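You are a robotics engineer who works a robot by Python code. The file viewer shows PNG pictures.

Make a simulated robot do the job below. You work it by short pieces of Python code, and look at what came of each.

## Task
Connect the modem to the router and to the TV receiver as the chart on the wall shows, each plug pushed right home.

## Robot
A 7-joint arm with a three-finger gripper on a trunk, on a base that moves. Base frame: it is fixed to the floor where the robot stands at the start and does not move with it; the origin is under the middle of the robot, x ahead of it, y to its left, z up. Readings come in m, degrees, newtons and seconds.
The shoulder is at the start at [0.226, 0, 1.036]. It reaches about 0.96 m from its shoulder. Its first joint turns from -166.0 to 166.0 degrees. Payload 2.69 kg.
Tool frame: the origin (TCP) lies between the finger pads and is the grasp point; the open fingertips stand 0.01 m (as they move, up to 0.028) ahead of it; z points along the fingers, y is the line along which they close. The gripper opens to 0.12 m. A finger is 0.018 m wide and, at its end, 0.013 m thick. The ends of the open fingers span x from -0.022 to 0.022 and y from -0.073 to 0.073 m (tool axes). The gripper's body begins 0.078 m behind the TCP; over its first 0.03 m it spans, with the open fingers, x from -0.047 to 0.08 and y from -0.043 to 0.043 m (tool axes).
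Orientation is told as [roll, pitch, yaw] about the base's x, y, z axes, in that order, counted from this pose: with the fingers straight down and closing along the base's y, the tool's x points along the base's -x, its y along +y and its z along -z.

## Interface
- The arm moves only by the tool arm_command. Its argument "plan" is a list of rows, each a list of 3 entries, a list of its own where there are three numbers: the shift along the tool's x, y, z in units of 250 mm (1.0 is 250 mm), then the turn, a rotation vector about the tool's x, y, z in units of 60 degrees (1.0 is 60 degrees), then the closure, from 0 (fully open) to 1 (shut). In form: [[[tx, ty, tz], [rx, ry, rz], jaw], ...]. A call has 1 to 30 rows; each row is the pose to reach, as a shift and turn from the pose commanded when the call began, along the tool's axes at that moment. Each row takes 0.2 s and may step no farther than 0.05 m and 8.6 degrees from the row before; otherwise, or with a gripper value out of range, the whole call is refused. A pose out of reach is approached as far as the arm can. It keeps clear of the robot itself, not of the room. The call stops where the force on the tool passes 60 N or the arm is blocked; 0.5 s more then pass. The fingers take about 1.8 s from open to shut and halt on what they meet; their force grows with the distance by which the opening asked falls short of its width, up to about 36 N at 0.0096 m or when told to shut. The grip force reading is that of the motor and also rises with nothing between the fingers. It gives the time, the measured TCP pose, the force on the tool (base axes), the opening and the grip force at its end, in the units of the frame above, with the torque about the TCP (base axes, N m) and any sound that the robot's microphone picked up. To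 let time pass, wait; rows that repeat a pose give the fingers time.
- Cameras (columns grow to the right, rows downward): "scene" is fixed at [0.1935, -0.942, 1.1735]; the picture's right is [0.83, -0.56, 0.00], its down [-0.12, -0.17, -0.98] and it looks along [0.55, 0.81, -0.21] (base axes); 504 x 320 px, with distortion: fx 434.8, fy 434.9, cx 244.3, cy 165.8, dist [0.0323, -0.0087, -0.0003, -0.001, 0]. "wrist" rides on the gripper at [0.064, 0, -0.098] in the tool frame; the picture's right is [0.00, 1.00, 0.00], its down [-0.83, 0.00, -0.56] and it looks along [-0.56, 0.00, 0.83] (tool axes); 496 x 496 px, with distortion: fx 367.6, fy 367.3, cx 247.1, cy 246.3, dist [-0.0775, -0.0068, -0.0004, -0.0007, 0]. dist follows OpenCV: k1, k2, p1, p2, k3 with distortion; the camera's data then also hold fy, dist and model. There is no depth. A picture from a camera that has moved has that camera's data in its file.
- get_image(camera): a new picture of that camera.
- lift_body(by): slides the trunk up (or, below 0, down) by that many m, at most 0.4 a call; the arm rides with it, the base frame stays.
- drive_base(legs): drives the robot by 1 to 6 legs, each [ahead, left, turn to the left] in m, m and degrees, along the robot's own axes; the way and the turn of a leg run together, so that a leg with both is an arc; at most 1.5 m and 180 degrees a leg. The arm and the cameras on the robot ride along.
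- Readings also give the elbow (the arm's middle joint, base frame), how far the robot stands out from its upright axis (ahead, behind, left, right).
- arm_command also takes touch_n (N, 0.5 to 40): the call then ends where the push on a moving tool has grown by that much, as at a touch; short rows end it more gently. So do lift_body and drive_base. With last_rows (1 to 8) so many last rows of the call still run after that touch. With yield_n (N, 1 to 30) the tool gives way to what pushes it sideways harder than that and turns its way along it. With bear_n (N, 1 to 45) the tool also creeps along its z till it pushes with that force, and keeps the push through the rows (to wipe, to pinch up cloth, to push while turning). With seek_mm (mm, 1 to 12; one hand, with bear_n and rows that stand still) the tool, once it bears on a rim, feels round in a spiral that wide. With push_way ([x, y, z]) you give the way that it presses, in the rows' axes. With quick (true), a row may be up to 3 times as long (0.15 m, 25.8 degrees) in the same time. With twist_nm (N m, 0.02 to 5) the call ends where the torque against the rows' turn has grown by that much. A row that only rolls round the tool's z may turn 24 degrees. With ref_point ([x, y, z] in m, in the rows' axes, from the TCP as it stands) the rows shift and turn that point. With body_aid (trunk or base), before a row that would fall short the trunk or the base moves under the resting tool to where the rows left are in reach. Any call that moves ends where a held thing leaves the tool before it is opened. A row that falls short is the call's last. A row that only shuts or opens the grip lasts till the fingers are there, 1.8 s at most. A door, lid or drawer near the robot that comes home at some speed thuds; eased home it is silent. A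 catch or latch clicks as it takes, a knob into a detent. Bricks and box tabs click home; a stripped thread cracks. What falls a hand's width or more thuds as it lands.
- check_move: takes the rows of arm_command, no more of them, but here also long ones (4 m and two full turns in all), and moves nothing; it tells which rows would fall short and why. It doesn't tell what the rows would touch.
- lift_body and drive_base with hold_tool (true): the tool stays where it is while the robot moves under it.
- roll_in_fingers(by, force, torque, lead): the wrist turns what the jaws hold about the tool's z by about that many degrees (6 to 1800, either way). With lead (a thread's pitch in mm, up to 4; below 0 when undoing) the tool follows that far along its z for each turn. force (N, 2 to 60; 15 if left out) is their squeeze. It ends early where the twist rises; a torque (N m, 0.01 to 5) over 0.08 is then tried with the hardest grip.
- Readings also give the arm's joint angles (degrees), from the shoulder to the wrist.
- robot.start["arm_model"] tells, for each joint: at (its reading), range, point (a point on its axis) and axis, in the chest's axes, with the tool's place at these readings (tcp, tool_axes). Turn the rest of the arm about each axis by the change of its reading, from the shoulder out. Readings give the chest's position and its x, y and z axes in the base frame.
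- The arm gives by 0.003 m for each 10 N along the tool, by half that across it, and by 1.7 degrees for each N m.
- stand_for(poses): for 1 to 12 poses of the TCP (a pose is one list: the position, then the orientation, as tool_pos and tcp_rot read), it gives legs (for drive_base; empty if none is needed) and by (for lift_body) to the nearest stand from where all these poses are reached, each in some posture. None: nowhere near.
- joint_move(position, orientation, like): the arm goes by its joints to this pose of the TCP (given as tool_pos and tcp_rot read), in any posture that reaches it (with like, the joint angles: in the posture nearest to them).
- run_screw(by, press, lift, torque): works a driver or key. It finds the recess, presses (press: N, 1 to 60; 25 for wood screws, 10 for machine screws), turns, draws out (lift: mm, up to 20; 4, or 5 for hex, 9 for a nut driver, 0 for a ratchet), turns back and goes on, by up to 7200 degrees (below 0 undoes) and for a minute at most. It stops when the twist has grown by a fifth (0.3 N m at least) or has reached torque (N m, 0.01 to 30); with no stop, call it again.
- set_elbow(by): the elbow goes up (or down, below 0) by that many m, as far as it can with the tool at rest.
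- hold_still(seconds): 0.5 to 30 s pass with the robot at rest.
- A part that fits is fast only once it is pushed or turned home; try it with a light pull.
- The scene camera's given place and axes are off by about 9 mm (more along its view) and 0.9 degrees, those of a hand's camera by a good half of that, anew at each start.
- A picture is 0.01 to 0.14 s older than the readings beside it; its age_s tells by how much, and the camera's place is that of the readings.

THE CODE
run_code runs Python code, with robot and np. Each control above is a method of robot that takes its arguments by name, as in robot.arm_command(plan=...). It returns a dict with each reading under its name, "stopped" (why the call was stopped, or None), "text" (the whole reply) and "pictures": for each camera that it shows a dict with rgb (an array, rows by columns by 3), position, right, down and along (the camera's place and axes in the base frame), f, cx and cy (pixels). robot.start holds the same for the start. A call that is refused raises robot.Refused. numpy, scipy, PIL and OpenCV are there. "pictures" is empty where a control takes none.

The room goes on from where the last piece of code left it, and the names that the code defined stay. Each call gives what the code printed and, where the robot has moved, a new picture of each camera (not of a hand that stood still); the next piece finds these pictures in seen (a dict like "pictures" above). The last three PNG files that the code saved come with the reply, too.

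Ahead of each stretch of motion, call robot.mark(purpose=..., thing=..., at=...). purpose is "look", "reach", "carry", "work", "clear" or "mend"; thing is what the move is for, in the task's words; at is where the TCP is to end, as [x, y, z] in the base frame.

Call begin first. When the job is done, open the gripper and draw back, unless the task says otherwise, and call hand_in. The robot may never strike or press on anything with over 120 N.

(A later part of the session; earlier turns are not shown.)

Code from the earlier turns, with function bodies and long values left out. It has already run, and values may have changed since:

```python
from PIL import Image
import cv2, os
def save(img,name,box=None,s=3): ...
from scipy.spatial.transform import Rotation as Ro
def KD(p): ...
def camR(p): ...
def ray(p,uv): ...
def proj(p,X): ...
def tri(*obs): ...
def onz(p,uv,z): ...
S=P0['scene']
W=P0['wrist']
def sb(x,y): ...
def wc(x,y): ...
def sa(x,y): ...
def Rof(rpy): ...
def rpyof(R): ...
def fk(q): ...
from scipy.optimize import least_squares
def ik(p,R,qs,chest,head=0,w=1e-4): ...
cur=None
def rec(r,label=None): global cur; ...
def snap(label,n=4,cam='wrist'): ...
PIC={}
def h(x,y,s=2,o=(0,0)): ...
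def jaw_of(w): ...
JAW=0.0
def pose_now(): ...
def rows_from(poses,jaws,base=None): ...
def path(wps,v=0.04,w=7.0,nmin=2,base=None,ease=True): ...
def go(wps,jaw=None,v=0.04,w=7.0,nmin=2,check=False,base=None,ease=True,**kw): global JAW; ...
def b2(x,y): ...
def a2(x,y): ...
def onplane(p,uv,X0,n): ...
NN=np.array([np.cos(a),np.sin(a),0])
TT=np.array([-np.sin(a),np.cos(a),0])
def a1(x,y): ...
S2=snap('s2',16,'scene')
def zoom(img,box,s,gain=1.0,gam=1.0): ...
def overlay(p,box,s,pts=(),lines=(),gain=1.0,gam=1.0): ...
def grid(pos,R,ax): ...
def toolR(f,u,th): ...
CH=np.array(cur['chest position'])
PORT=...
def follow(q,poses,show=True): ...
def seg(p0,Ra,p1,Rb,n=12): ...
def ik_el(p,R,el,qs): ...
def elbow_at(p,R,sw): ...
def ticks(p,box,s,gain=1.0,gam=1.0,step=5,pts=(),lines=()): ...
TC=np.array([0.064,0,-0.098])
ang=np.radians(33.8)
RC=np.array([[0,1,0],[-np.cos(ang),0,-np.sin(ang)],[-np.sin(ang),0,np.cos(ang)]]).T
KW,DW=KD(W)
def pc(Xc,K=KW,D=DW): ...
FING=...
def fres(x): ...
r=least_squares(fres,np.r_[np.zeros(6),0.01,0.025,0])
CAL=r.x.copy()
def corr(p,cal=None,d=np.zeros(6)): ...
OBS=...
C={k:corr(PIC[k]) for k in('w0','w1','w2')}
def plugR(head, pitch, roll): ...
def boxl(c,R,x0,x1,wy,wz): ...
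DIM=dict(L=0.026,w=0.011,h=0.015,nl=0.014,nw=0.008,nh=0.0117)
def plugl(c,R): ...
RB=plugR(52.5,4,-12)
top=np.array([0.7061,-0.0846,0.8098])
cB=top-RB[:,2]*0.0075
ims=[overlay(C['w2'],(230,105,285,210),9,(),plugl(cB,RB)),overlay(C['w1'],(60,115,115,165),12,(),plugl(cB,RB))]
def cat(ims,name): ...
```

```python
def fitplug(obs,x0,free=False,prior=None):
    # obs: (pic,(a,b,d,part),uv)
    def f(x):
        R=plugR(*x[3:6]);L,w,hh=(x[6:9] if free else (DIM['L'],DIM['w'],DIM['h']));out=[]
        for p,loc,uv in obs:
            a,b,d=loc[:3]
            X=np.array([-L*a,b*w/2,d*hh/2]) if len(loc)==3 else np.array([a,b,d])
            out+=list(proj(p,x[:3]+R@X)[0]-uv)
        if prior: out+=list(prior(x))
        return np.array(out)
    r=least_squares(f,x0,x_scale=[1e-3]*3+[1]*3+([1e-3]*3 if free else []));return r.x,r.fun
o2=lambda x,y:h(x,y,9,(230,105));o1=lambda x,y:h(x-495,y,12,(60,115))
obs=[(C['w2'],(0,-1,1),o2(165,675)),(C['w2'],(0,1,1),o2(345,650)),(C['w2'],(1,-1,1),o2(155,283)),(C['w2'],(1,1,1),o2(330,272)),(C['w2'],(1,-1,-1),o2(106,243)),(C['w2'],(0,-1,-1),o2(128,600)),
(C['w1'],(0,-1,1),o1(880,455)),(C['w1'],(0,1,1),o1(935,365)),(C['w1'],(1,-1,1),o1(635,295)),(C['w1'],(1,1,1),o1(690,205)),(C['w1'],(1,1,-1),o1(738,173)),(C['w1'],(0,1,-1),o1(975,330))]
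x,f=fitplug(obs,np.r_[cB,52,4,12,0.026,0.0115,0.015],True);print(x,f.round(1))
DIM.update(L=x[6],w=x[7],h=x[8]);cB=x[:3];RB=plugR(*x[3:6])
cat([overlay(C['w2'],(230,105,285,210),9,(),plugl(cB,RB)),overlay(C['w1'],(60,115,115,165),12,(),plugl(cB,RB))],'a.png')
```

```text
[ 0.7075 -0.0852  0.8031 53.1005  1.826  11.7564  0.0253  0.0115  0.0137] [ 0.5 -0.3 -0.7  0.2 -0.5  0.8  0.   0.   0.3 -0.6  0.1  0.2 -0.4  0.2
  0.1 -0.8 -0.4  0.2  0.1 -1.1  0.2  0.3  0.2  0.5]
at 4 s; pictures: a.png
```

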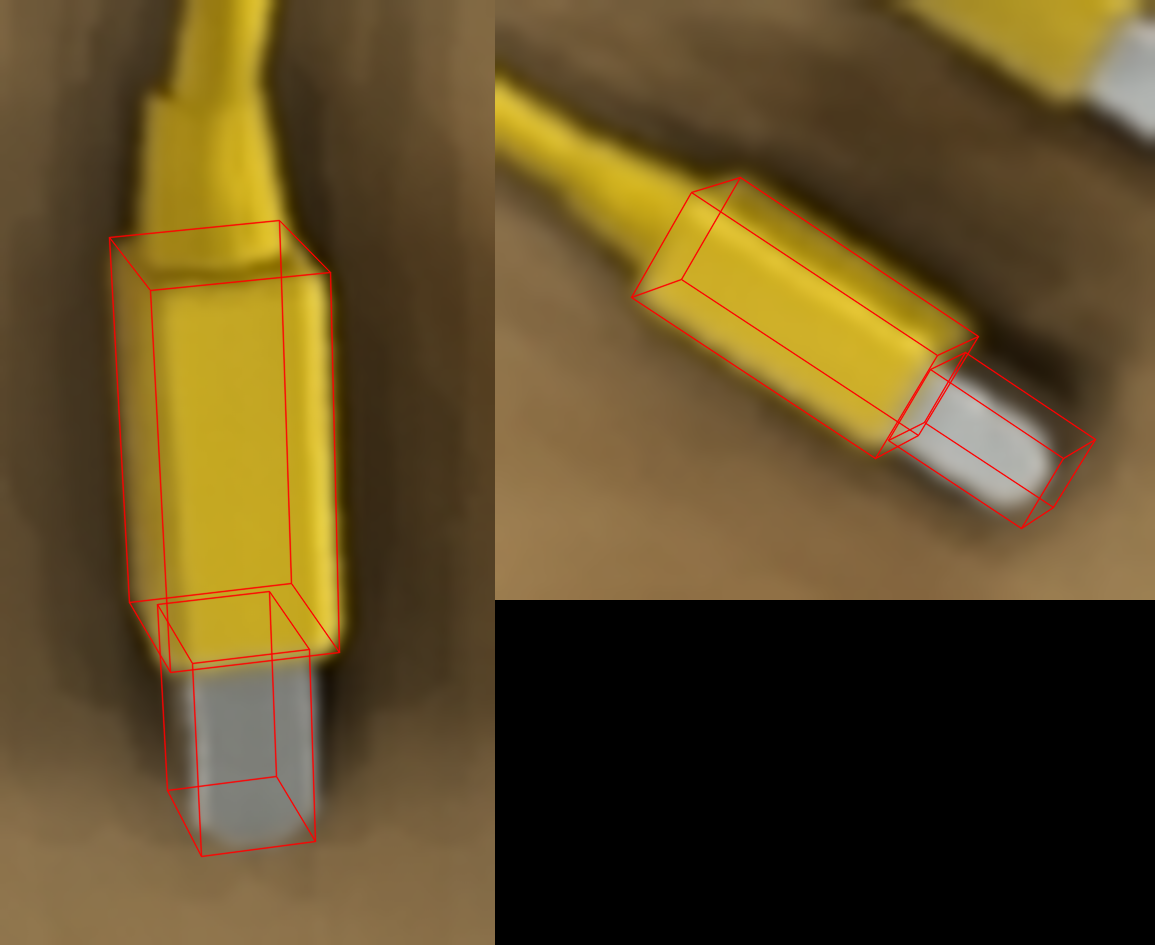

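```python
TABLE=0.7945
def grasp_pose(c,head,thw,roll,s0=0.0235,gap=0.0003,ztip=0.0283,pitch=0):
    Rp=plugR(head,0,roll);R=toolR(Rp[:,0],Rp[:,2],thw)
    tip=c-plugR(head,pitch,0)[:,0]*s0
    low=min((R@np.array([a,b,0]))[2] for a,b in[(0.022,0.014),(0.022,0.009),(0.009,-0.014)])
    tip=tip+Rp[:,2]*((TABLE+gap-low-tip[2])/Rp[2,2])
    return tip-R[:,2]*ztip,R
pg,Rg=grasp_pose(cB,53,13.5,4,pitch=2)
print(pg,rpyof(Rg))
pre=pg-Rg[:,2]*0.028
robot.mark(purpose='reach',thing='yellow cable plug',at=pg.round(4).tolist())
go([(pre,rpyof(Rg))],jaw=jaw_of(0.0205),v=0.025,w=4)
p=snap('w3',6);C['w3']=corr(p)
R=Rof(p['tcp_rot']);print(pre,R.T@(p['position']-p['tool_pos']),Ro.from_matrix(R.T@camR(p)).as_euler('xyz',degrees=True))
overlay(C['w3'],(190,90,320,260),6,(),plugl(cB,RB)).save('a.png')
```

```text
[ 0.6879 -0.1081  0.8284] [ -4.1133 -13.4665  53.9594]
{'stopped': None, 'clock': 5.5, 'tool_pos': [0.6813, -0.1135, 0.8553], 'tcp_rot': [-4.3, -13.1, 54.0], 'ft_force': [-0.3, 0.8, -0.8], 'moment': [0.02, -0.01, 0.04], 'grip_width': 0.0203, 'grip_force': 0.0, 'joint angles': [-51.9, 108.7, 86.6, 141.7, 87.1, 85.6, 36.1], 'elbow': [0.594, 0.2054, 1.1518]}
["joints allow a turn about the tool's z of: [130.0, -210.0]"]
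[ 0.6824 -0.1122  0.8555] [ 0.0622  0.0016 -0.0988] [-33.8633   0.0648  89.8247]
at 6 s; pictures: scene, wrist, a.png
```

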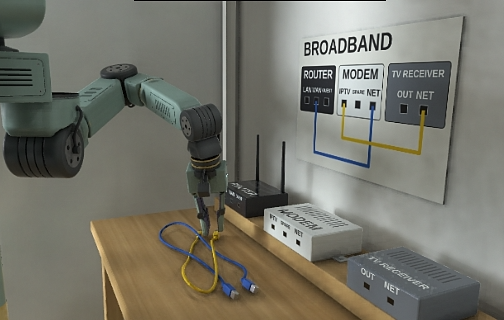

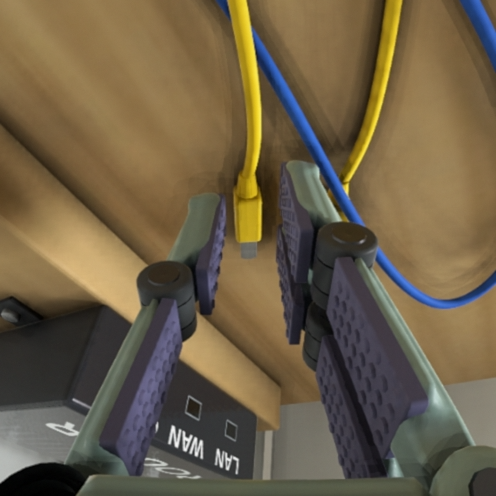

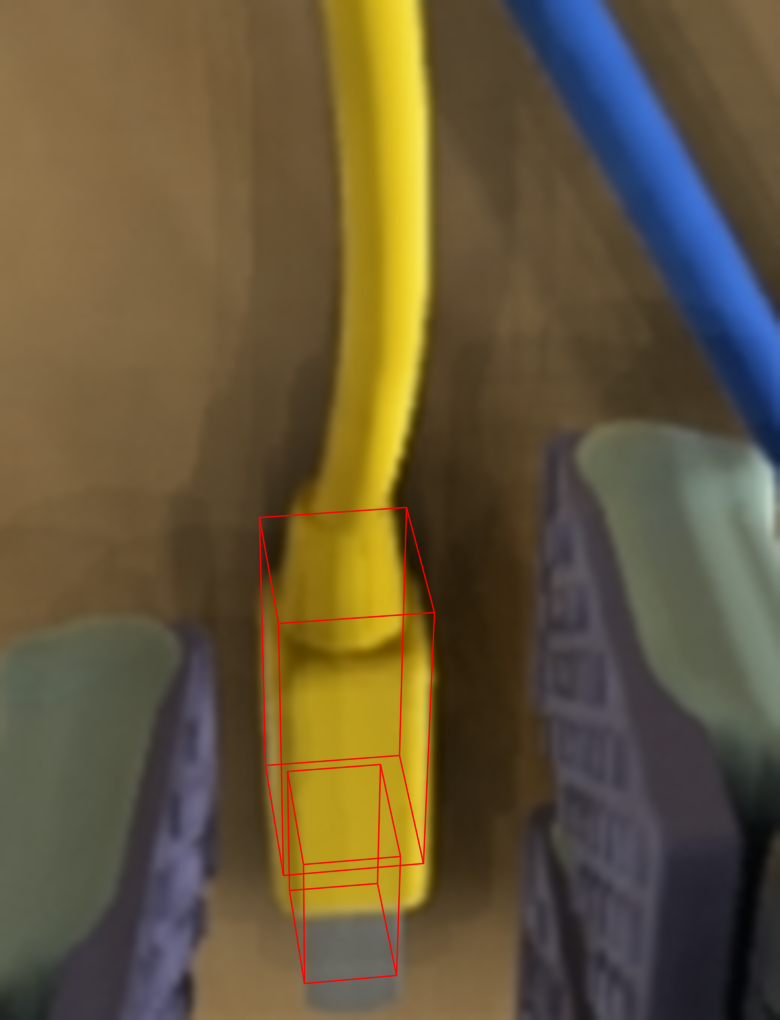

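```python
W3=PIC['w3']
ticks(W3,(170,355,295,445),8,1.3,0.9).save('a.png')
cat([ticks(W3,(225,165,275,265),10,1.3,0.9),ticks(W3,(185,150,320,290),6,1.4,0.8)],'b.png')
```

```text
at 6 s; pictures: a.png, b.png
```

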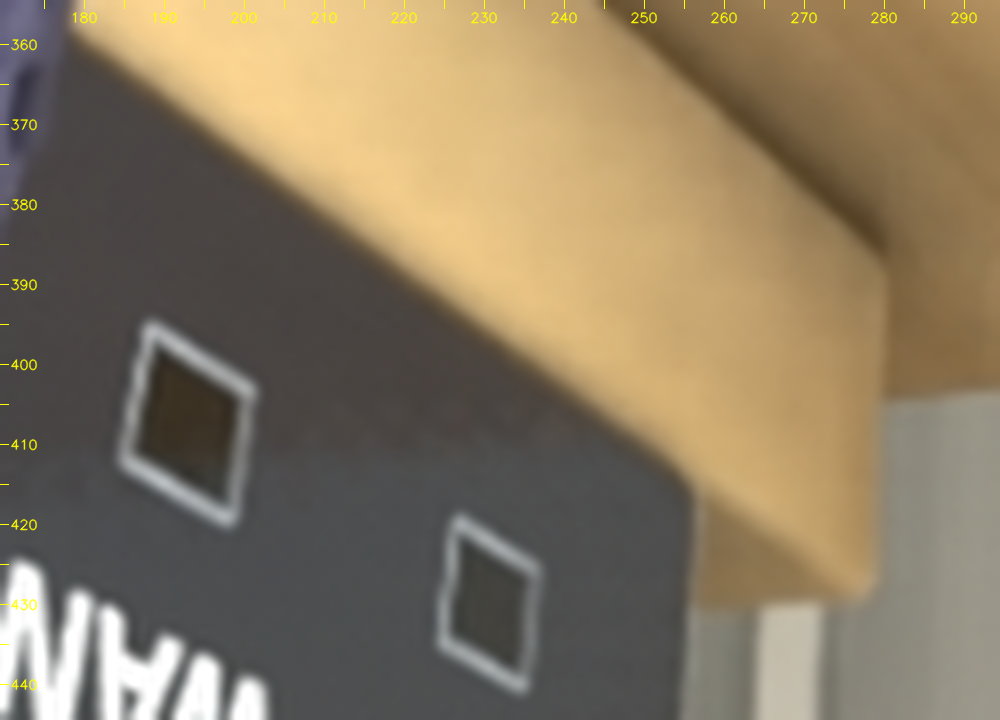

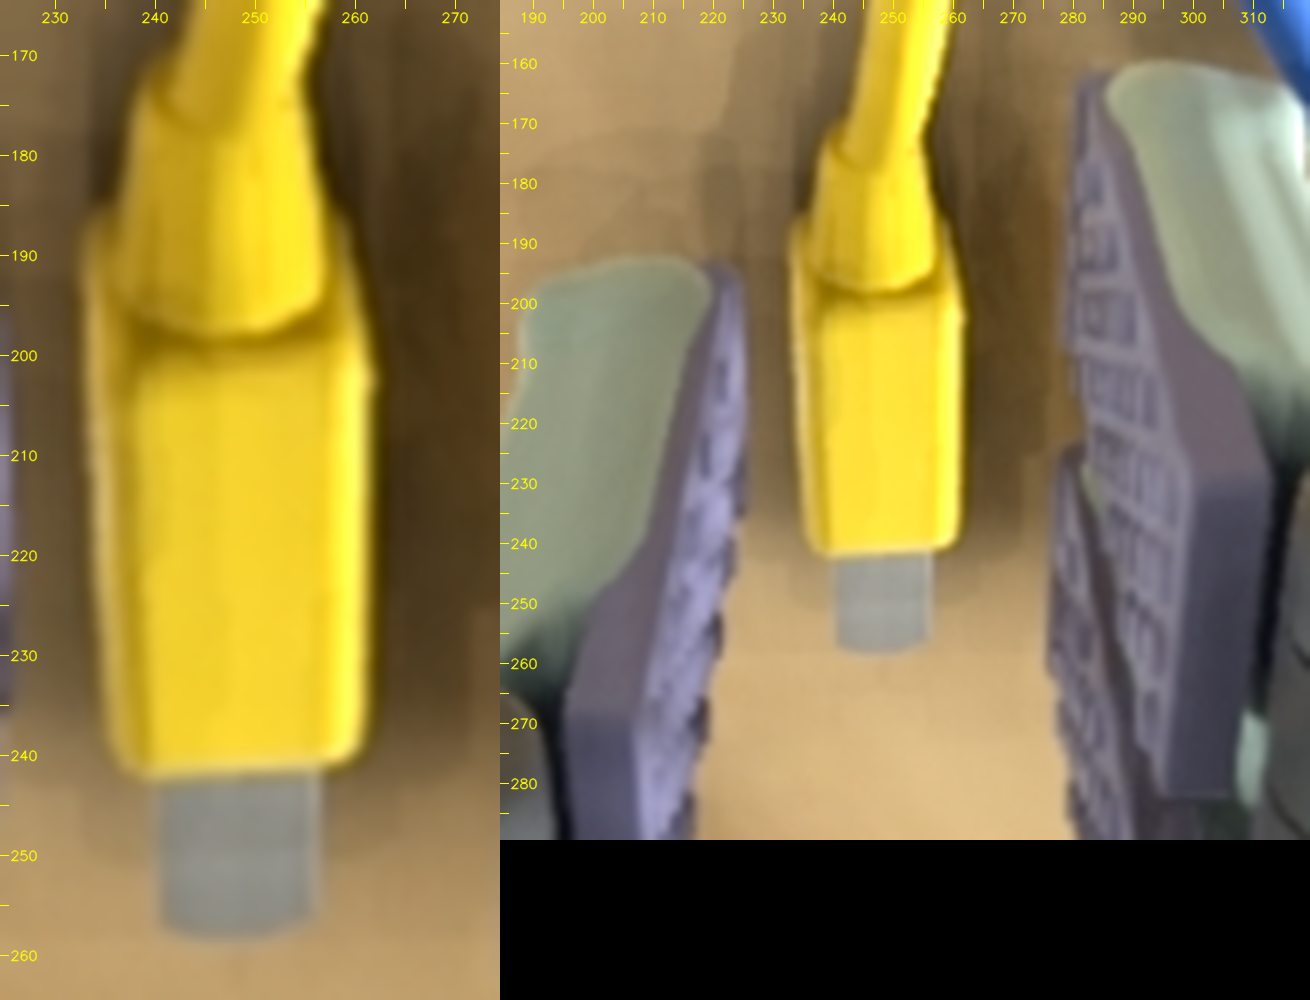

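```python
RCr=Ro.from_euler('xyz',[-33.84,0.01,89.75],degrees=True).as_matrix();TCr=np.array([0.0642,0,-0.0983])
def tool_est(p):
    Ra=Rof(p['tcp_rot']);Rb=camR(p)@RCr.T
    R=Ro.from_matrix([Ra,Rb]).mean().as_matrix()
    return 0.5*(p['tool_pos']+p['position']-R@TCr),R
def mkcam(p,pos,R,cal):
    q=dict(p);q['position']=pos+R@(TC+RC@cal[:3]);q['right'],q['down'],q['along']=(R@RC@Ro.from_rotvec(cal[3:6]).as_matrix()).T
    q['tp']=pos;q['tR']=R;return q
def fproj(Xc):
    Xc=np.atleast_2d(Xc);x=Xc[:,0]/Xc[:,2];y=Xc[:,1]/Xc[:,2];r2=x*x+y*y;k1,k2,p1,p2,_=DW
    g=1+k1*r2+k2*r2*r2
    return np.c_[KW[0,0]*(x*g+2*p1*x*y+p2*(r2+2*x*x))+KW[0,2],KW[1,1]*(y*g+p1*(r2+2*y*y)+2*p2*x*y)+KW[1,2]]
OBS['wan']['w3']=(193.3,407.4);OBS['lan']['w3']=(230.7,430);OBS['shT']['w3']=(279,429.5);OBS['shB']['w3']=(280.7,387)
OBS['rBL']={'w0':wc(790,776),'w1':h(446,470),'w2':b2(903,780),'w3':(256.8,415)}
FING.append((0.0203,[(0.022,1,(280.6,162)),(0.004,1,(278.3,207)),(-0.004,1,(277.5,224.3)),(-0.022,1,(275.5,261)),(0.009,-1,(224.3,193.8)),(-0.009,-1,(225.3,235))]))
PLUG={'B':dict(x=np.r_[cB,53,2,12],obs=[('w2' if p is C['w2'] else 'w1',l,uv) for p,l,uv in obs]+
  [('w3',(0,-1,1),(235.7,243)),('w3',(0,1,1),(261.2,240.8)),('w3',(1,-1,1),(234.5,202.5)),('w3',(1,1,1),(262.3,200.5)),('w3',(1,-1,-1),(232.7,185.5)),('w3',(1,1,-1),(259,184.5))])}
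PTS={k:tri(*[(corr(PIC[a]),uv) for a,uv in o.items()])[0] for k,o in OBS.items()}
SIG={'wan':0.4,'lan':0.4}
def bundle(verbose=True):
    global CAL
    pk=sorted({a for o in OBS.values() for a in o}|{a for v in PLUG.values() for a,_,_ in v['obs']})
    E={k:tool_est(PIC[k]) for k in pk}
    for k,o in OBS.items():
        if k not in PTS: PTS[k]=tri(*[(mkcam(PIC[a],*E[a],CAL),uv) for a,uv in o.items()])[0]
    ks=list(OBS);gs=list(PLUG);nf=len(FING)
    x0=np.r_[CAL[:6],[0.01]+[0.028]*(nf-1),0,DIM['L'],DIM['w'],DIM['h'],np.zeros(6*len(pk)),np.concatenate([PTS[k] for k in ks]),np.concatenate([PLUG[g]['x']*[1,1,1,1/57.3,1/57.3,1/57.3] for g in gs])]
    i0=6+nf+4;i1=i0+6*len(pk);i2=i1+3*len(ks)
    def un(x):
        cams={}
        Rc=RC@Ro.from_rotvec(x[3:6]).as_matrix();tc=TC+RC@x[:3]
        for i,k in enumerate(pk):
            d=x[i0+6*i:i0+6*i+6];R=Ro.from_rotvec(d[3:]).as_matrix()@E[k][1];t=E[k][0]+d[:3]
            cams[k]=(t+R@tc,R@Rc,t,R)
        return cams,Rc,tc
    def f(x):
        cams,Rc,tc=un(x);out=[x[:3]/0.003,x[3:6]/np.radians(0.4),[(x[6]-0.01)/0.0007,x[6+nf]/0.0007]]
        for i,(w,L) in enumerate(FING):
            X=np.array([[xx,s*(w/2+x[6+nf]),x[6+i]] for xx,s,uv in L]);out.append((fproj((X-tc)@Rc)-np.array([l[2] for l in L])).ravel()/0.8)
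        out.append((x[i0:i1].reshape(-1,6)/np.r_[[0.0009]*3,[np.radians(0.12)]*3]).ravel())
        for j,k in enumerate(ks):
            for a,uv in OBS[k].items(): out.append((fproj((x[i1+3*j:i1+3*j+3]-cams[a][0])@cams[a][1])[0]-uv)/SIG.get(k,1.0))
        L,w,hh=x[i0-3:i0]
        for j,g in enumerate(gs):
            y=x[i2+6*j:i2+6*j+6];R=plugR(*(y[3:]*57.3))
            for a,loc,uv in PLUG[g]['obs']:
                X=y[:3]+R@np.array([-L*loc[0],loc[1]*w/2,loc[2]*hh/2]);out.append((fproj((X-cams[a][0])@cams[a][1])[0]-uv)/0.9)
        for fn in EXTRA: out.append(np.atleast_1d(fn({k:x[i1+3*j:i1+3*j+3] for j,k in enumerate(ks)},cams)))
        return np.concatenate(out)
    r=least_squares(f,x0,x_scale=1e-3);x=r.x;cams,Rc,tc=un(x)
    CAL=x[:6].copy();DIM.update(L=x[i0-3],w=x[i0-2],h=x[i0-1])
    for k in pk: C[k]=mkcam(PIC[k],cams[k][2],cams[k][3],CAL)
    for j,k in enumerate(ks): PTS[k]=x[i1+3*j:i1+3*j+3].copy()
    for j,g in enumerate(gs): PLUG[g]['x']=x[i2+6*j:i2+6*j+6]*[1,1,1,57.3,57.3,57.3]
    if verbose:
        print('rms',np.sqrt(np.mean(r.fun**2)),'max',abs(r.fun).max(),'cam',tc,np.degrees(x[3:6]),'ztip',x[6:6+nf+1],'dims',x[i0-3:i0])
        for i,k in enumerate(pk): print(k,(x[i0+6*i:i0+6*i+3]*1000).round(1),np.degrees(x[i0+6*i+3:i0+6*i+6]).round(2))
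        print(PTS);print({g:PLUG[g]['x'] for g in gs})
EXTRA=[]
bundle()
print(C['w3']['tp'],rpyof(C['w3']['tR']))
```

```text
rms 0.4640739976013367 max 1.714380771482408 cam [ 0.0705 -0.0001 -0.0985] [-0.2472 -0.5898 -0.4318] ztip [0.01   0.0281 0.0275 0.0002] dims [0.0248 0.0118 0.012 ]
w0 [ 0.2 -0.3  0.3] [-0.02 -0.04 -0.03]
w1 [ 0.2 -0.1  0.5] [-0.05 -0.02  0.03]
w2 [-0.1  0.4 -0.6] [0.02 0.03 0.01]
w3 [-0.2 -0.  -0.2] [-0.02 -0.01 -0.  ]
{'wan': array([ 0.7868, -0.0269,  0.8626]), 'lan': array([0.7938, 0.0173, 0.8625]), 'shT': array([0.8108, 0.1   , 0.8373]), 'shB': array([0.8099, 0.0998, 0.7989]), 'rBL': array([0.8016, 0.0553, 0.8401])}
{'B': array([ 0.7074, -0.0863,  0.8086, 52.7226,  1.0495, 11.0517])}
[ 0.6809 -0.1123  0.8555] [ -4.2839 -13.1071  53.9632]
at 6 s; pictures: none, as the robot has not moved
```

```python
TABLE=0.7992
xB=PLUG['B']['x'];cB=xB[:3]+plugR(*xB[3:])@np.array([0.0004,0,-0.0008])
pg,Rg=grasp_pose(cB,52.8,13.5,4,pitch=1,ztip=0.0275,gap=-0.002)
base=(C['w3']['tp'],C['w3']['tR'])
print(pg,rpyof(Rg),base[1].T@(pg-base[0]))
mid=pg-Rg[:,2]*0.012
ps=[(base[0]+(mid-base[0])*0.5,Rg),(mid,Rg)]+[(pg-Rg[:,2]*d,Rg) for d in(0.008,0.006,0.0045,0.003,0.002,0.001,0)]
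r=rec(robot.arm_command(plan=rows_from(ps,[JAW]*len(ps),base),touch_n=3))
p=snap('w4',4);print(tool_est(p)[0])
ticks(p,(185,150,320,310),6,1.3,0.85).save('a.png')
```

```text
[ 0.6884 -0.1089  0.83  ] [ -4.1133 -13.4665  53.7594] [-0.0011 -0.0021  0.0267]
{'stopped': "stopped in row 8: the force on the tool changed by as much as was asked; the commanded pose now lies on the row's line, as far along as the tool got", 'clock': 7.8, 'tool_pos': [0.6882, -0.1097, 0.8334], 'tcp_rot': [-4.3, -13.6, 53.9], 'ft_force': [-0.4, 0.8, 0.8], 'moment': [0.01, 0.01, 0.0], 'grip_width': 0.0203, 'grip_force': 0.0, 'joint angles': [-50.8, 107.5, 91.1, 141.2, 91.3, 84.3, 35.7], 'elbow': [0.5986, 0.2077, 1.1456]}
["joints allow a turn about the tool's z of: [130.0, -210.0]", "stopped in row 8: the force on the tool changed by as much as was asked; the commanded pose now lies on the row's line, as far along as the tool got"]
[ 0.6883 -0.11    0.8331]
at 8 s; pictures: scene, wrist, a.png
```

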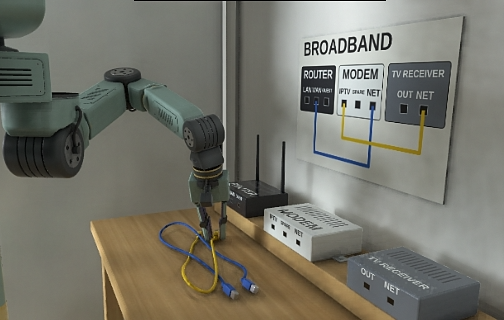

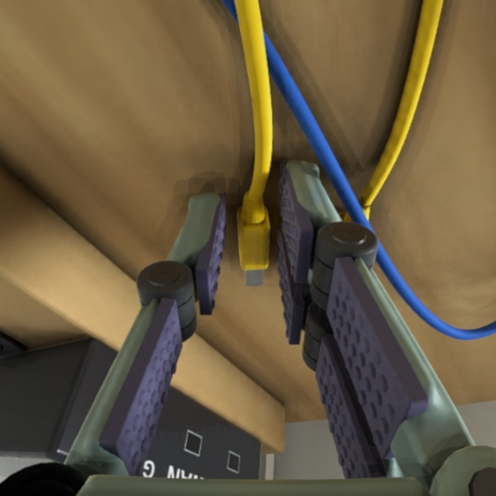

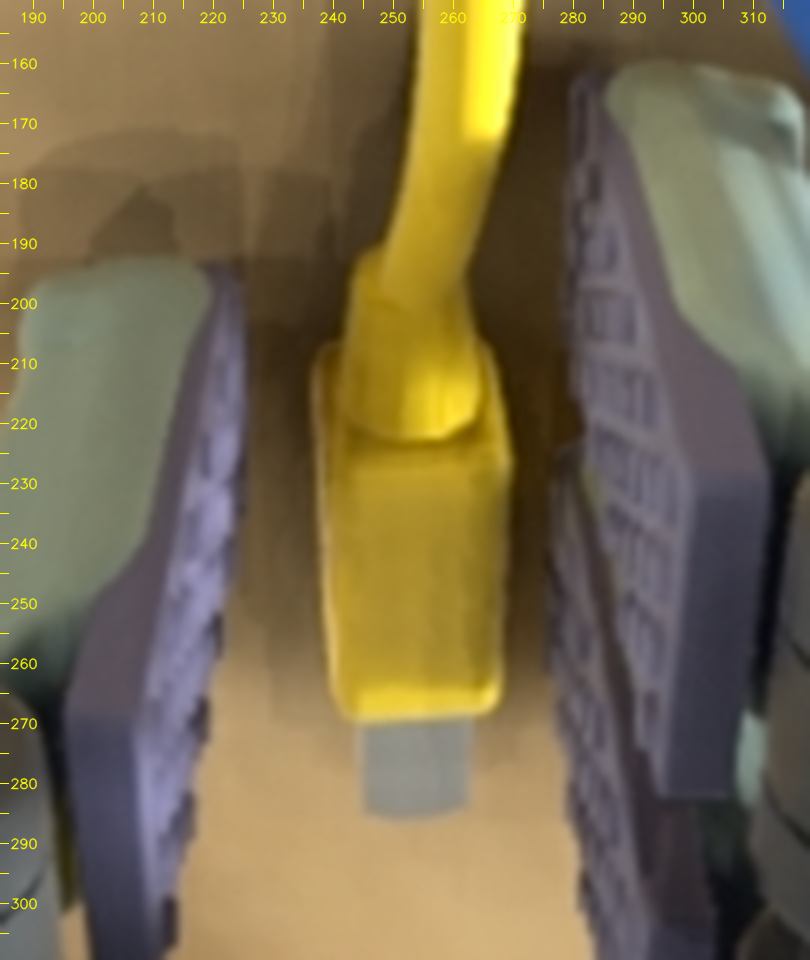

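```python
W4=PIC['w4']
PLUG['B']['obs']+=[('w4',(0,-1,1),(240.5,270.3)),('w4',(0,1,1),(268,268)),('w4',(1,-1,1),(238.5,228)),('w4',(1,1,1),(269.8,226)),('w4',(1,-1,-1),(236.5,207)),('w4',(1,1,-1),(266,205.5))]
def blob(p,uv,rad,dark=True,frac=0.5):
    g=p['rgb'].mean(2);u0,v0=int(round(uv[0])),int(round(uv[1]))
    a=g[v0-rad:v0+rad+1,u0-rad:u0+rad+1];big=cv2.resize(a,None,fx=8,fy=8,interpolation=cv2.INTER_CUBIC)
    bg=np.median(np.r_[a[0],a[-1],a[:,0],a[:,-1]])
    m=(big<bg+(a.min()-bg)*frac) if dark else (big>bg+(a.max()-bg)*frac)
    n,lab,st,ce=cv2.connectedComponentsWithStats(m.astype(np.uint8));i=1+np.argmax(st[1:,4])
    hull=cv2.convexHull(np.argwhere(lab==i)[:,::-1].astype(np.int32));M=cv2.moments(hull)
    return (u0-rad+(M['m10']/M['m00']+0.5)/8-0.5,v0-rad+(M['m01']/M['m00']+0.5)/8-0.5)
print(blob(W3,(193,407),15,False,0.35),blob(W3,(231,430),13,False,0.35))
OBS['wan']['w4']=blob(W4,(193,442),15,False,0.35);OBS['lan']['w4']=blob(W4,(233,461),13,False,0.35);print(OBS['wan'],OBS['lan'])
bundle()
xB=PLUG['B']['x'];Rp=plugR(*xB[3:]);c=C['w4']
print('plug in tool',c['tR'].T@(xB[:3]-c['tp']),c['tR'].T@Rp)
for xx,yy in[(-0.022,0.01),(0.022,0.01),(-0.009,-0.01),(0.009,-0.01)]:
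    X=c['tp']+c['tR']@[xx,yy,0.0275];print(xx,Rp.T@(X-xB[:3]),X[2])
```

```text
(193.00703546273124, 407.69224405944425) (230.52320929933498, 430.09701580507283)
{'w0': (132.0, 316.5), 'w1': (146.0, 233.0), 'w2': (218.375, 354.125), 'w3': (193.3, 407.4), 'w4': (192.78701812449026, 442.87478882675055)} {'w0': (166.25, 320.5), 'w1': (186.25, 239.5), 'w2': (254.75, 390.5), 'w3': (230.7, 430), 'w4': (233.12676132328033, 461.7059587226138)}
rms 0.44360038107789407 max 1.7132313120372316 cam [ 0.0705 -0.0001 -0.0985] [-0.2467 -0.5918 -0.4347] ztip [0.01   0.0281 0.0275 0.0002] dims [0.0248 0.0118 0.012 ]
w0 [ 0.2 -0.3  0.3] [-0.02 -0.04 -0.03]
w1 [ 0.2 -0.1  0.5] [-0.05 -0.03  0.03]
w2 [-0.1  0.3 -0.6] [0.02 0.03 0.01]
w3 [-0.2 -0.1 -0.2] [-0.02 -0.01 -0.01]
w4 [-0.1  0.2  0. ] [-0.   -0.01  0.01]
{'wan': array([ 0.7869, -0.027 ,  0.8625]), 'lan': array([0.794 , 0.0173, 0.8624]), 'shT': array([0.811 , 0.0999, 0.8372]), 'shB': array([0.8101, 0.0998, 0.7988]), 'rBL': array([0.8017, 0.0553, 0.84  ])}
{'B': array([ 0.7074, -0.0863,  0.8085, 53.0633,  0.9712, 10.5214])}
plug in tool [-0.0236  0.0006  0.0312] [[-0.9757  0.0247 -0.2176]
 [ 0.0003  0.9938  0.1114]
 [ 0.219   0.1086 -0.9697]]
-0.022 [-0.0024  0.009   0.0043] 0.8109883895777174
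0.022 [-0.0453  0.0101 -0.0053] 0.8006509590125828
-0.009 [-0.0151 -0.0106 -0.0008] 0.8093729255852662
0.009 [-0.0326 -0.0101 -0.0047] 0.8051439767177111
at 8 s; pictures: none, as the robot has not moved
```

```python
JAW=1.0
r=rec(robot.arm_command(plan=[[[0,0,0],[0,0,0],1.0]]))
p=snap('w5',6)
ticks(p,(185,150,320,310),6,1.3,0.85).save('a.png')
```

```text
{'stopped': None, 'clock': 8.8, 'tool_pos': [0.6874, -0.1096, 0.8337], 'tcp_rot': [-4.3, -13.7, 53.9], 'ft_force': [0.1, 0.2, 1.3], 'moment': [0.02, -0.04, -0.02], 'grip_width': 0.0124, 'grip_force': 35.9, 'joint angles': [-51.0, 107.5, 91.0, 141.3, 91.3, 84.2, 35.6], 'elbow': [0.5974, 0.2067, 1.1466]}
['mean force: [0.04, 0.08, -0.04]', "joints allow a turn about the tool's z of: [130.0, -210.0]"]
at 9 s; pictures: scene, wrist, a.png
```

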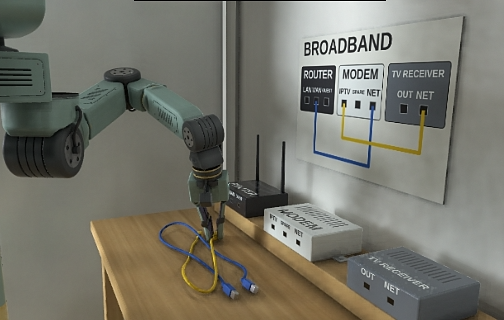

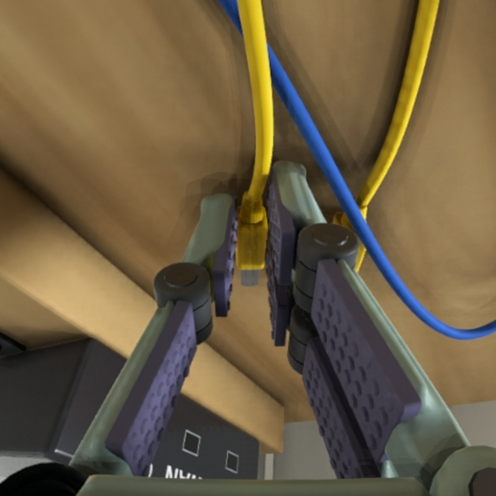

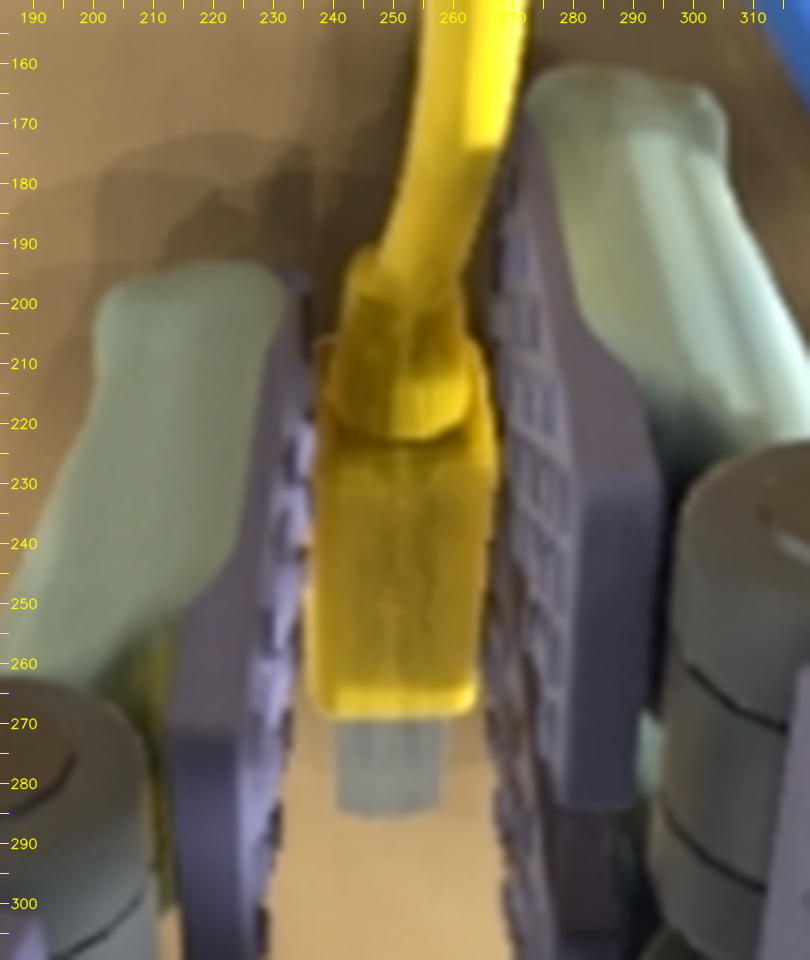

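```python
# scene camera correction from points now known
SP={'wan':sb(406,165),'shT':sb(338,150),'shB':sb(338,203)}
kn=[(PTS[k],uv) for k,uv in SP.items()]+[(xB[:3]+[0,0,0.006],h(790,270,30,(190,222))),(onz(C['w0'],(324,56),0.8),(90.5,221))]
kn+=[(PTS['wan']*2-PTS['lan'],sb(435,182))]
def scam(d):
    q=dict(S2);q['position']=S['position']+d[:3];q['right'],q['down'],q['along']=(Ro.from_rotvec(d[3:]).as_matrix()@camR(S)).T;return q
r=least_squares(lambda d:np.r_[np.concatenate([proj(scam(d),X)[0]-uv for X,uv in kn]),d[:3]/0.007,d[3:]/np.radians(0.6)],np.zeros(6),x_scale=1e-3)
SD=r.x;SC=scam(SD);print(SD,r.fun.round(1))
for nm,uv in dict(iptv=(572,267),spare=(619,297),net=(673,331),out=(947,503),tv=(1042,565)).items():
    PORT[nm]=onz(SC,sb(*uv),0.8625);print(nm,PORT[nm],(PORT[nm]-PTS['wan'])@NN)
print(PTS['lan']-PTS['wan'],PTS['shT']-PTS['wan'])
def simj(qa,qb,n=10):
    for t in np.linspace(0,1,n+1):
        q=qa+(qb-qa)*t;p,R,pts=fk(q);print((p+CH).round(3),'z',R[:,2].round(2),'-x',(-R[:,0]).round(2),'wr',(pts[5]+CH).round(2),'el',(pts[3]+CH).round(2))
CH=np.array(cur['chest position']);SH=CH+[0.1,0,0]
pos,R=pose_now();qn=np.array(cur['joint angles'])
p1=np.array([0.665,-0.17,0.90]);R1=Rof([-10,-13,35])
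q1,e=follow(qn,seg(pos,R,p1,R1));print(q1.round(0),e)
Rt=toolR(NN,TT,15);pt=PORT['tv']-NN*0.085-Rt[:,2]*0.024+[0,0,0.035]
q2,e=ik_el(pt,Rt,elbow_at(pt,Rt,55),np.array([-4,101,126,117,51,-47,125.]));print(pt,q2.round(0),e)
simj(q1,q2)
```

```text
[ 0.0027 -0.0035  0.0052  0.0058 -0.0081 -0.0041] [-0.  -0.4  0.2  0.4  0.  -0.   0.8 -0.1 -0.6  0.  -0.1 -0.1  0.4 -0.5
  0.7  0.6 -0.8 -0.4]
iptv [ 0.7532 -0.2447  0.8625] -0.0018917437292634114
spare [ 0.745  -0.2941  0.8625] -0.0028742530982936846
net [ 0.7369 -0.345   0.8625] -0.0035472922796647836
out [ 0.7065 -0.5385  0.8625] -0.005694453322389196
tv [ 0.6973 -0.5891  0.8625] -0.0074490733055817965
[ 0.0071  0.0442 -0.0002] [ 0.0241  0.1269 -0.0253]
[-49. 109.  77. 144.  85.  84.  48.] 1.52008249694486e-06
[ 0.6104 -0.553   0.8975] [  0. 108. 126. 126.  44. -54. 127.] 2.7346015295249617e-05
[ 0.665 -0.17   0.9  ] z [ 0.28 -0.02 -0.96] -x [0.8  0.56 0.22] wr [ 0.6  -0.17  1.13] el [0.6  0.19 1.16]
[ 0.633 -0.234  0.878] z [ 0.12 -0.2  -0.97] -x [0.92 0.4  0.03] wr [ 0.61 -0.19  1.11] el [0.62 0.17 1.16]
[ 0.599 -0.292  0.868] z [-0.05 -0.37 -0.93] -x [ 0.96  0.23 -0.14] wr [ 0.61 -0.21  1.09] el [0.64 0.15 1.15]
[ 0.568 -0.346  0.868] z [-0.19 -0.51 -0.84] -x [ 0.96  0.07 -0.26] wr [ 0.61 -0.23  1.07] el [0.66 0.12 1.15]
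[ 0.545 -0.394  0.875] z [-0.29 -0.64 -0.71] -x [ 0.94 -0.06 -0.33] wr [ 0.61 -0.24  1.04] el [0.67 0.1  1.15]
[ 0.532 -0.437  0.884] z [-0.34 -0.75 -0.57] -x [ 0.93 -0.15 -0.35] wr [ 0.61 -0.26  1.02] el [0.68 0.07 1.14]
[ 0.53  -0.474  0.893] z [-0.33 -0.84 -0.43] -x [ 0.92 -0.19 -0.33] wr [ 0.61 -0.28  0.99] el [0.69 0.04 1.14]
[ 0.539 -0.506  0.9  ] z [-0.27 -0.92 -0.3 ] -x [ 0.94 -0.19 -0.28] wr [ 0.6  -0.29  0.97] el [0.7  0.02 1.14]
[ 0.557 -0.53   0.902] z [-0.17 -0.97 -0.18] -x [ 0.97 -0.13 -0.21] wr [ 0.6  -0.3   0.95] el [ 0.7  -0.01  1.14]
[ 0.581 -0.546  0.901] z [-0.03 -1.   -0.09] -x [ 0.99 -0.02 -0.11] wr [ 0.59 -0.31  0.92] el [ 0.7  -0.04  1.13]
[ 0.61  -0.553  0.898] z [ 0.12 -0.99 -0.  ] -x [ 0.99  0.12 -0.  ] wr [ 0.58 -0.32  0.9 ] el [ 0.7  -0.07  1.13]
at 9 s; pictures: none, as the robot has not moved
```

```python
a=np.radians(-9.0);NN=np.array([np.cos(a),np.sin(a),0]);TT=np.array([-np.sin(a),np.cos(a),0])
p1=np.array([0.665,-0.27,0.925]);e1=[-8,-12,0]
cm=mkcam(W,p1,Rof(e1),CAL);print({k:proj(cm,PORT[k])[0].round(0) for k in('iptv','spare','net','tv')})
robot.mark(purpose='carry',thing='yellow cable plug to TV receiver NET',at=[0.675,-0.565,0.8625])
pos,R=pose_now()
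wps=[(pos+[-0.006,-0.012,0.045],[-5,-13,50]),(p1,e1)]
go(wps,check=True)
go(wps,v=0.035,w=6)
p=snap('w6',6);save(p['rgb'],'a.png',None,2)
```

```text
{'iptv': array([310., 283.]), 'spare': array([229., 266.]), 'net': array([147., 250.]), 'tv': array([-165.,  184.])}
10 every row is in reach
{'stopped': None, 'clock': 11.4, 'tool_pos': [0.6656, -0.2707, 0.925], 'tcp_rot': [-8.1, -12.0, -0.2], 'ft_force': [0.7, 0.3, 0.2], 'moment': [-0.01, 0.0, 0.0], 'grip_width': 0.0124, 'grip_force': 36.1, 'joint angles': [-32.6, 103.9, 74.4, 133.5, 82.7, 86.2, 77.7], 'elbow': [0.6658, 0.1203, 1.13]}
["joints allow a turn about the tool's z of: [90.0, -250.0]"]
at 11 s; pictures: scene, wrist, a.png
```

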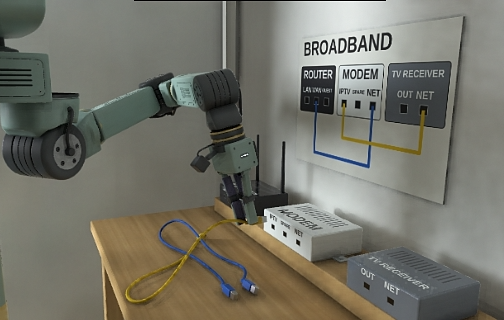

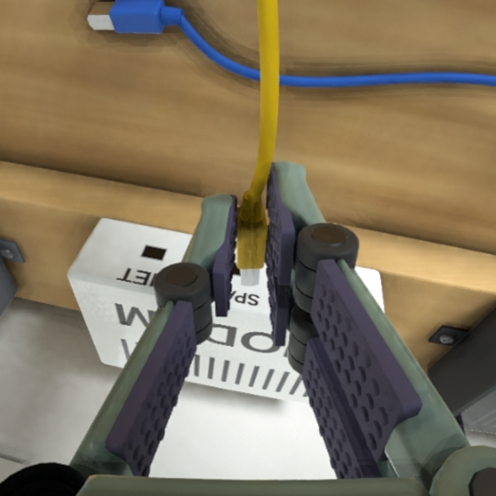

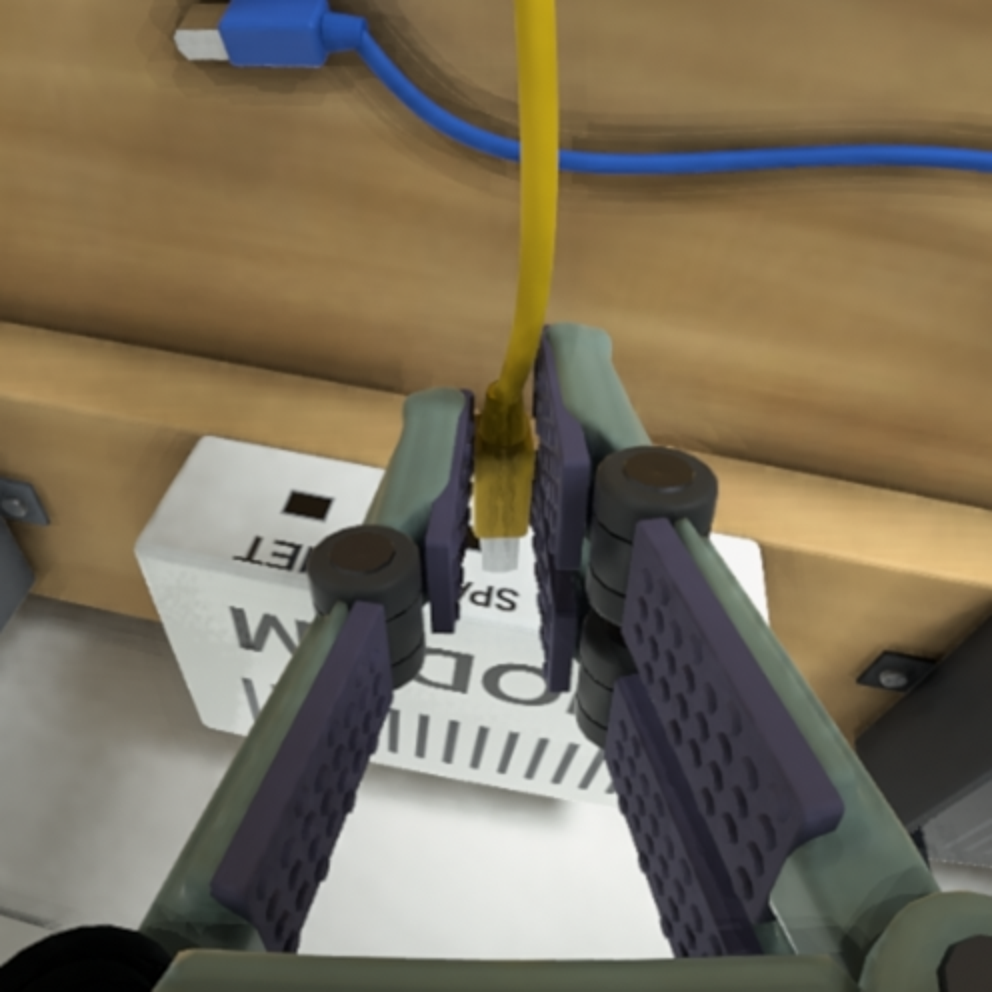

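```python
W6=PIC['w6'];S6=snap('s6',8,'scene')
Image.fromarray(zoom(S6['rgb'],(115,170,295,315),7,1.3,0.9)).save('a.png')
cat([ticks(W6,(228,180,278,295),9,1.4,0.8),ticks(W6,(80,0,195,45),7,1.2,0.9)],'b.png')
C['w6']=mkcam(W6,*tool_est(W6),CAL)
uv=blob(W6,(154,252),17);print(uv,onplane(C['w6'],uv,PTS['wan'],NN),tri((C['w6'],uv),(SC,sb(673,331))))
```

```text
(153.3841207307218, 252.45849283314192) [ 0.7371 -0.3411  0.8641] (array([ 0.7395, -0.3424,  0.8614]), [0.0004, 0.0004])
at 11 s; pictures: a.png, b.png
```

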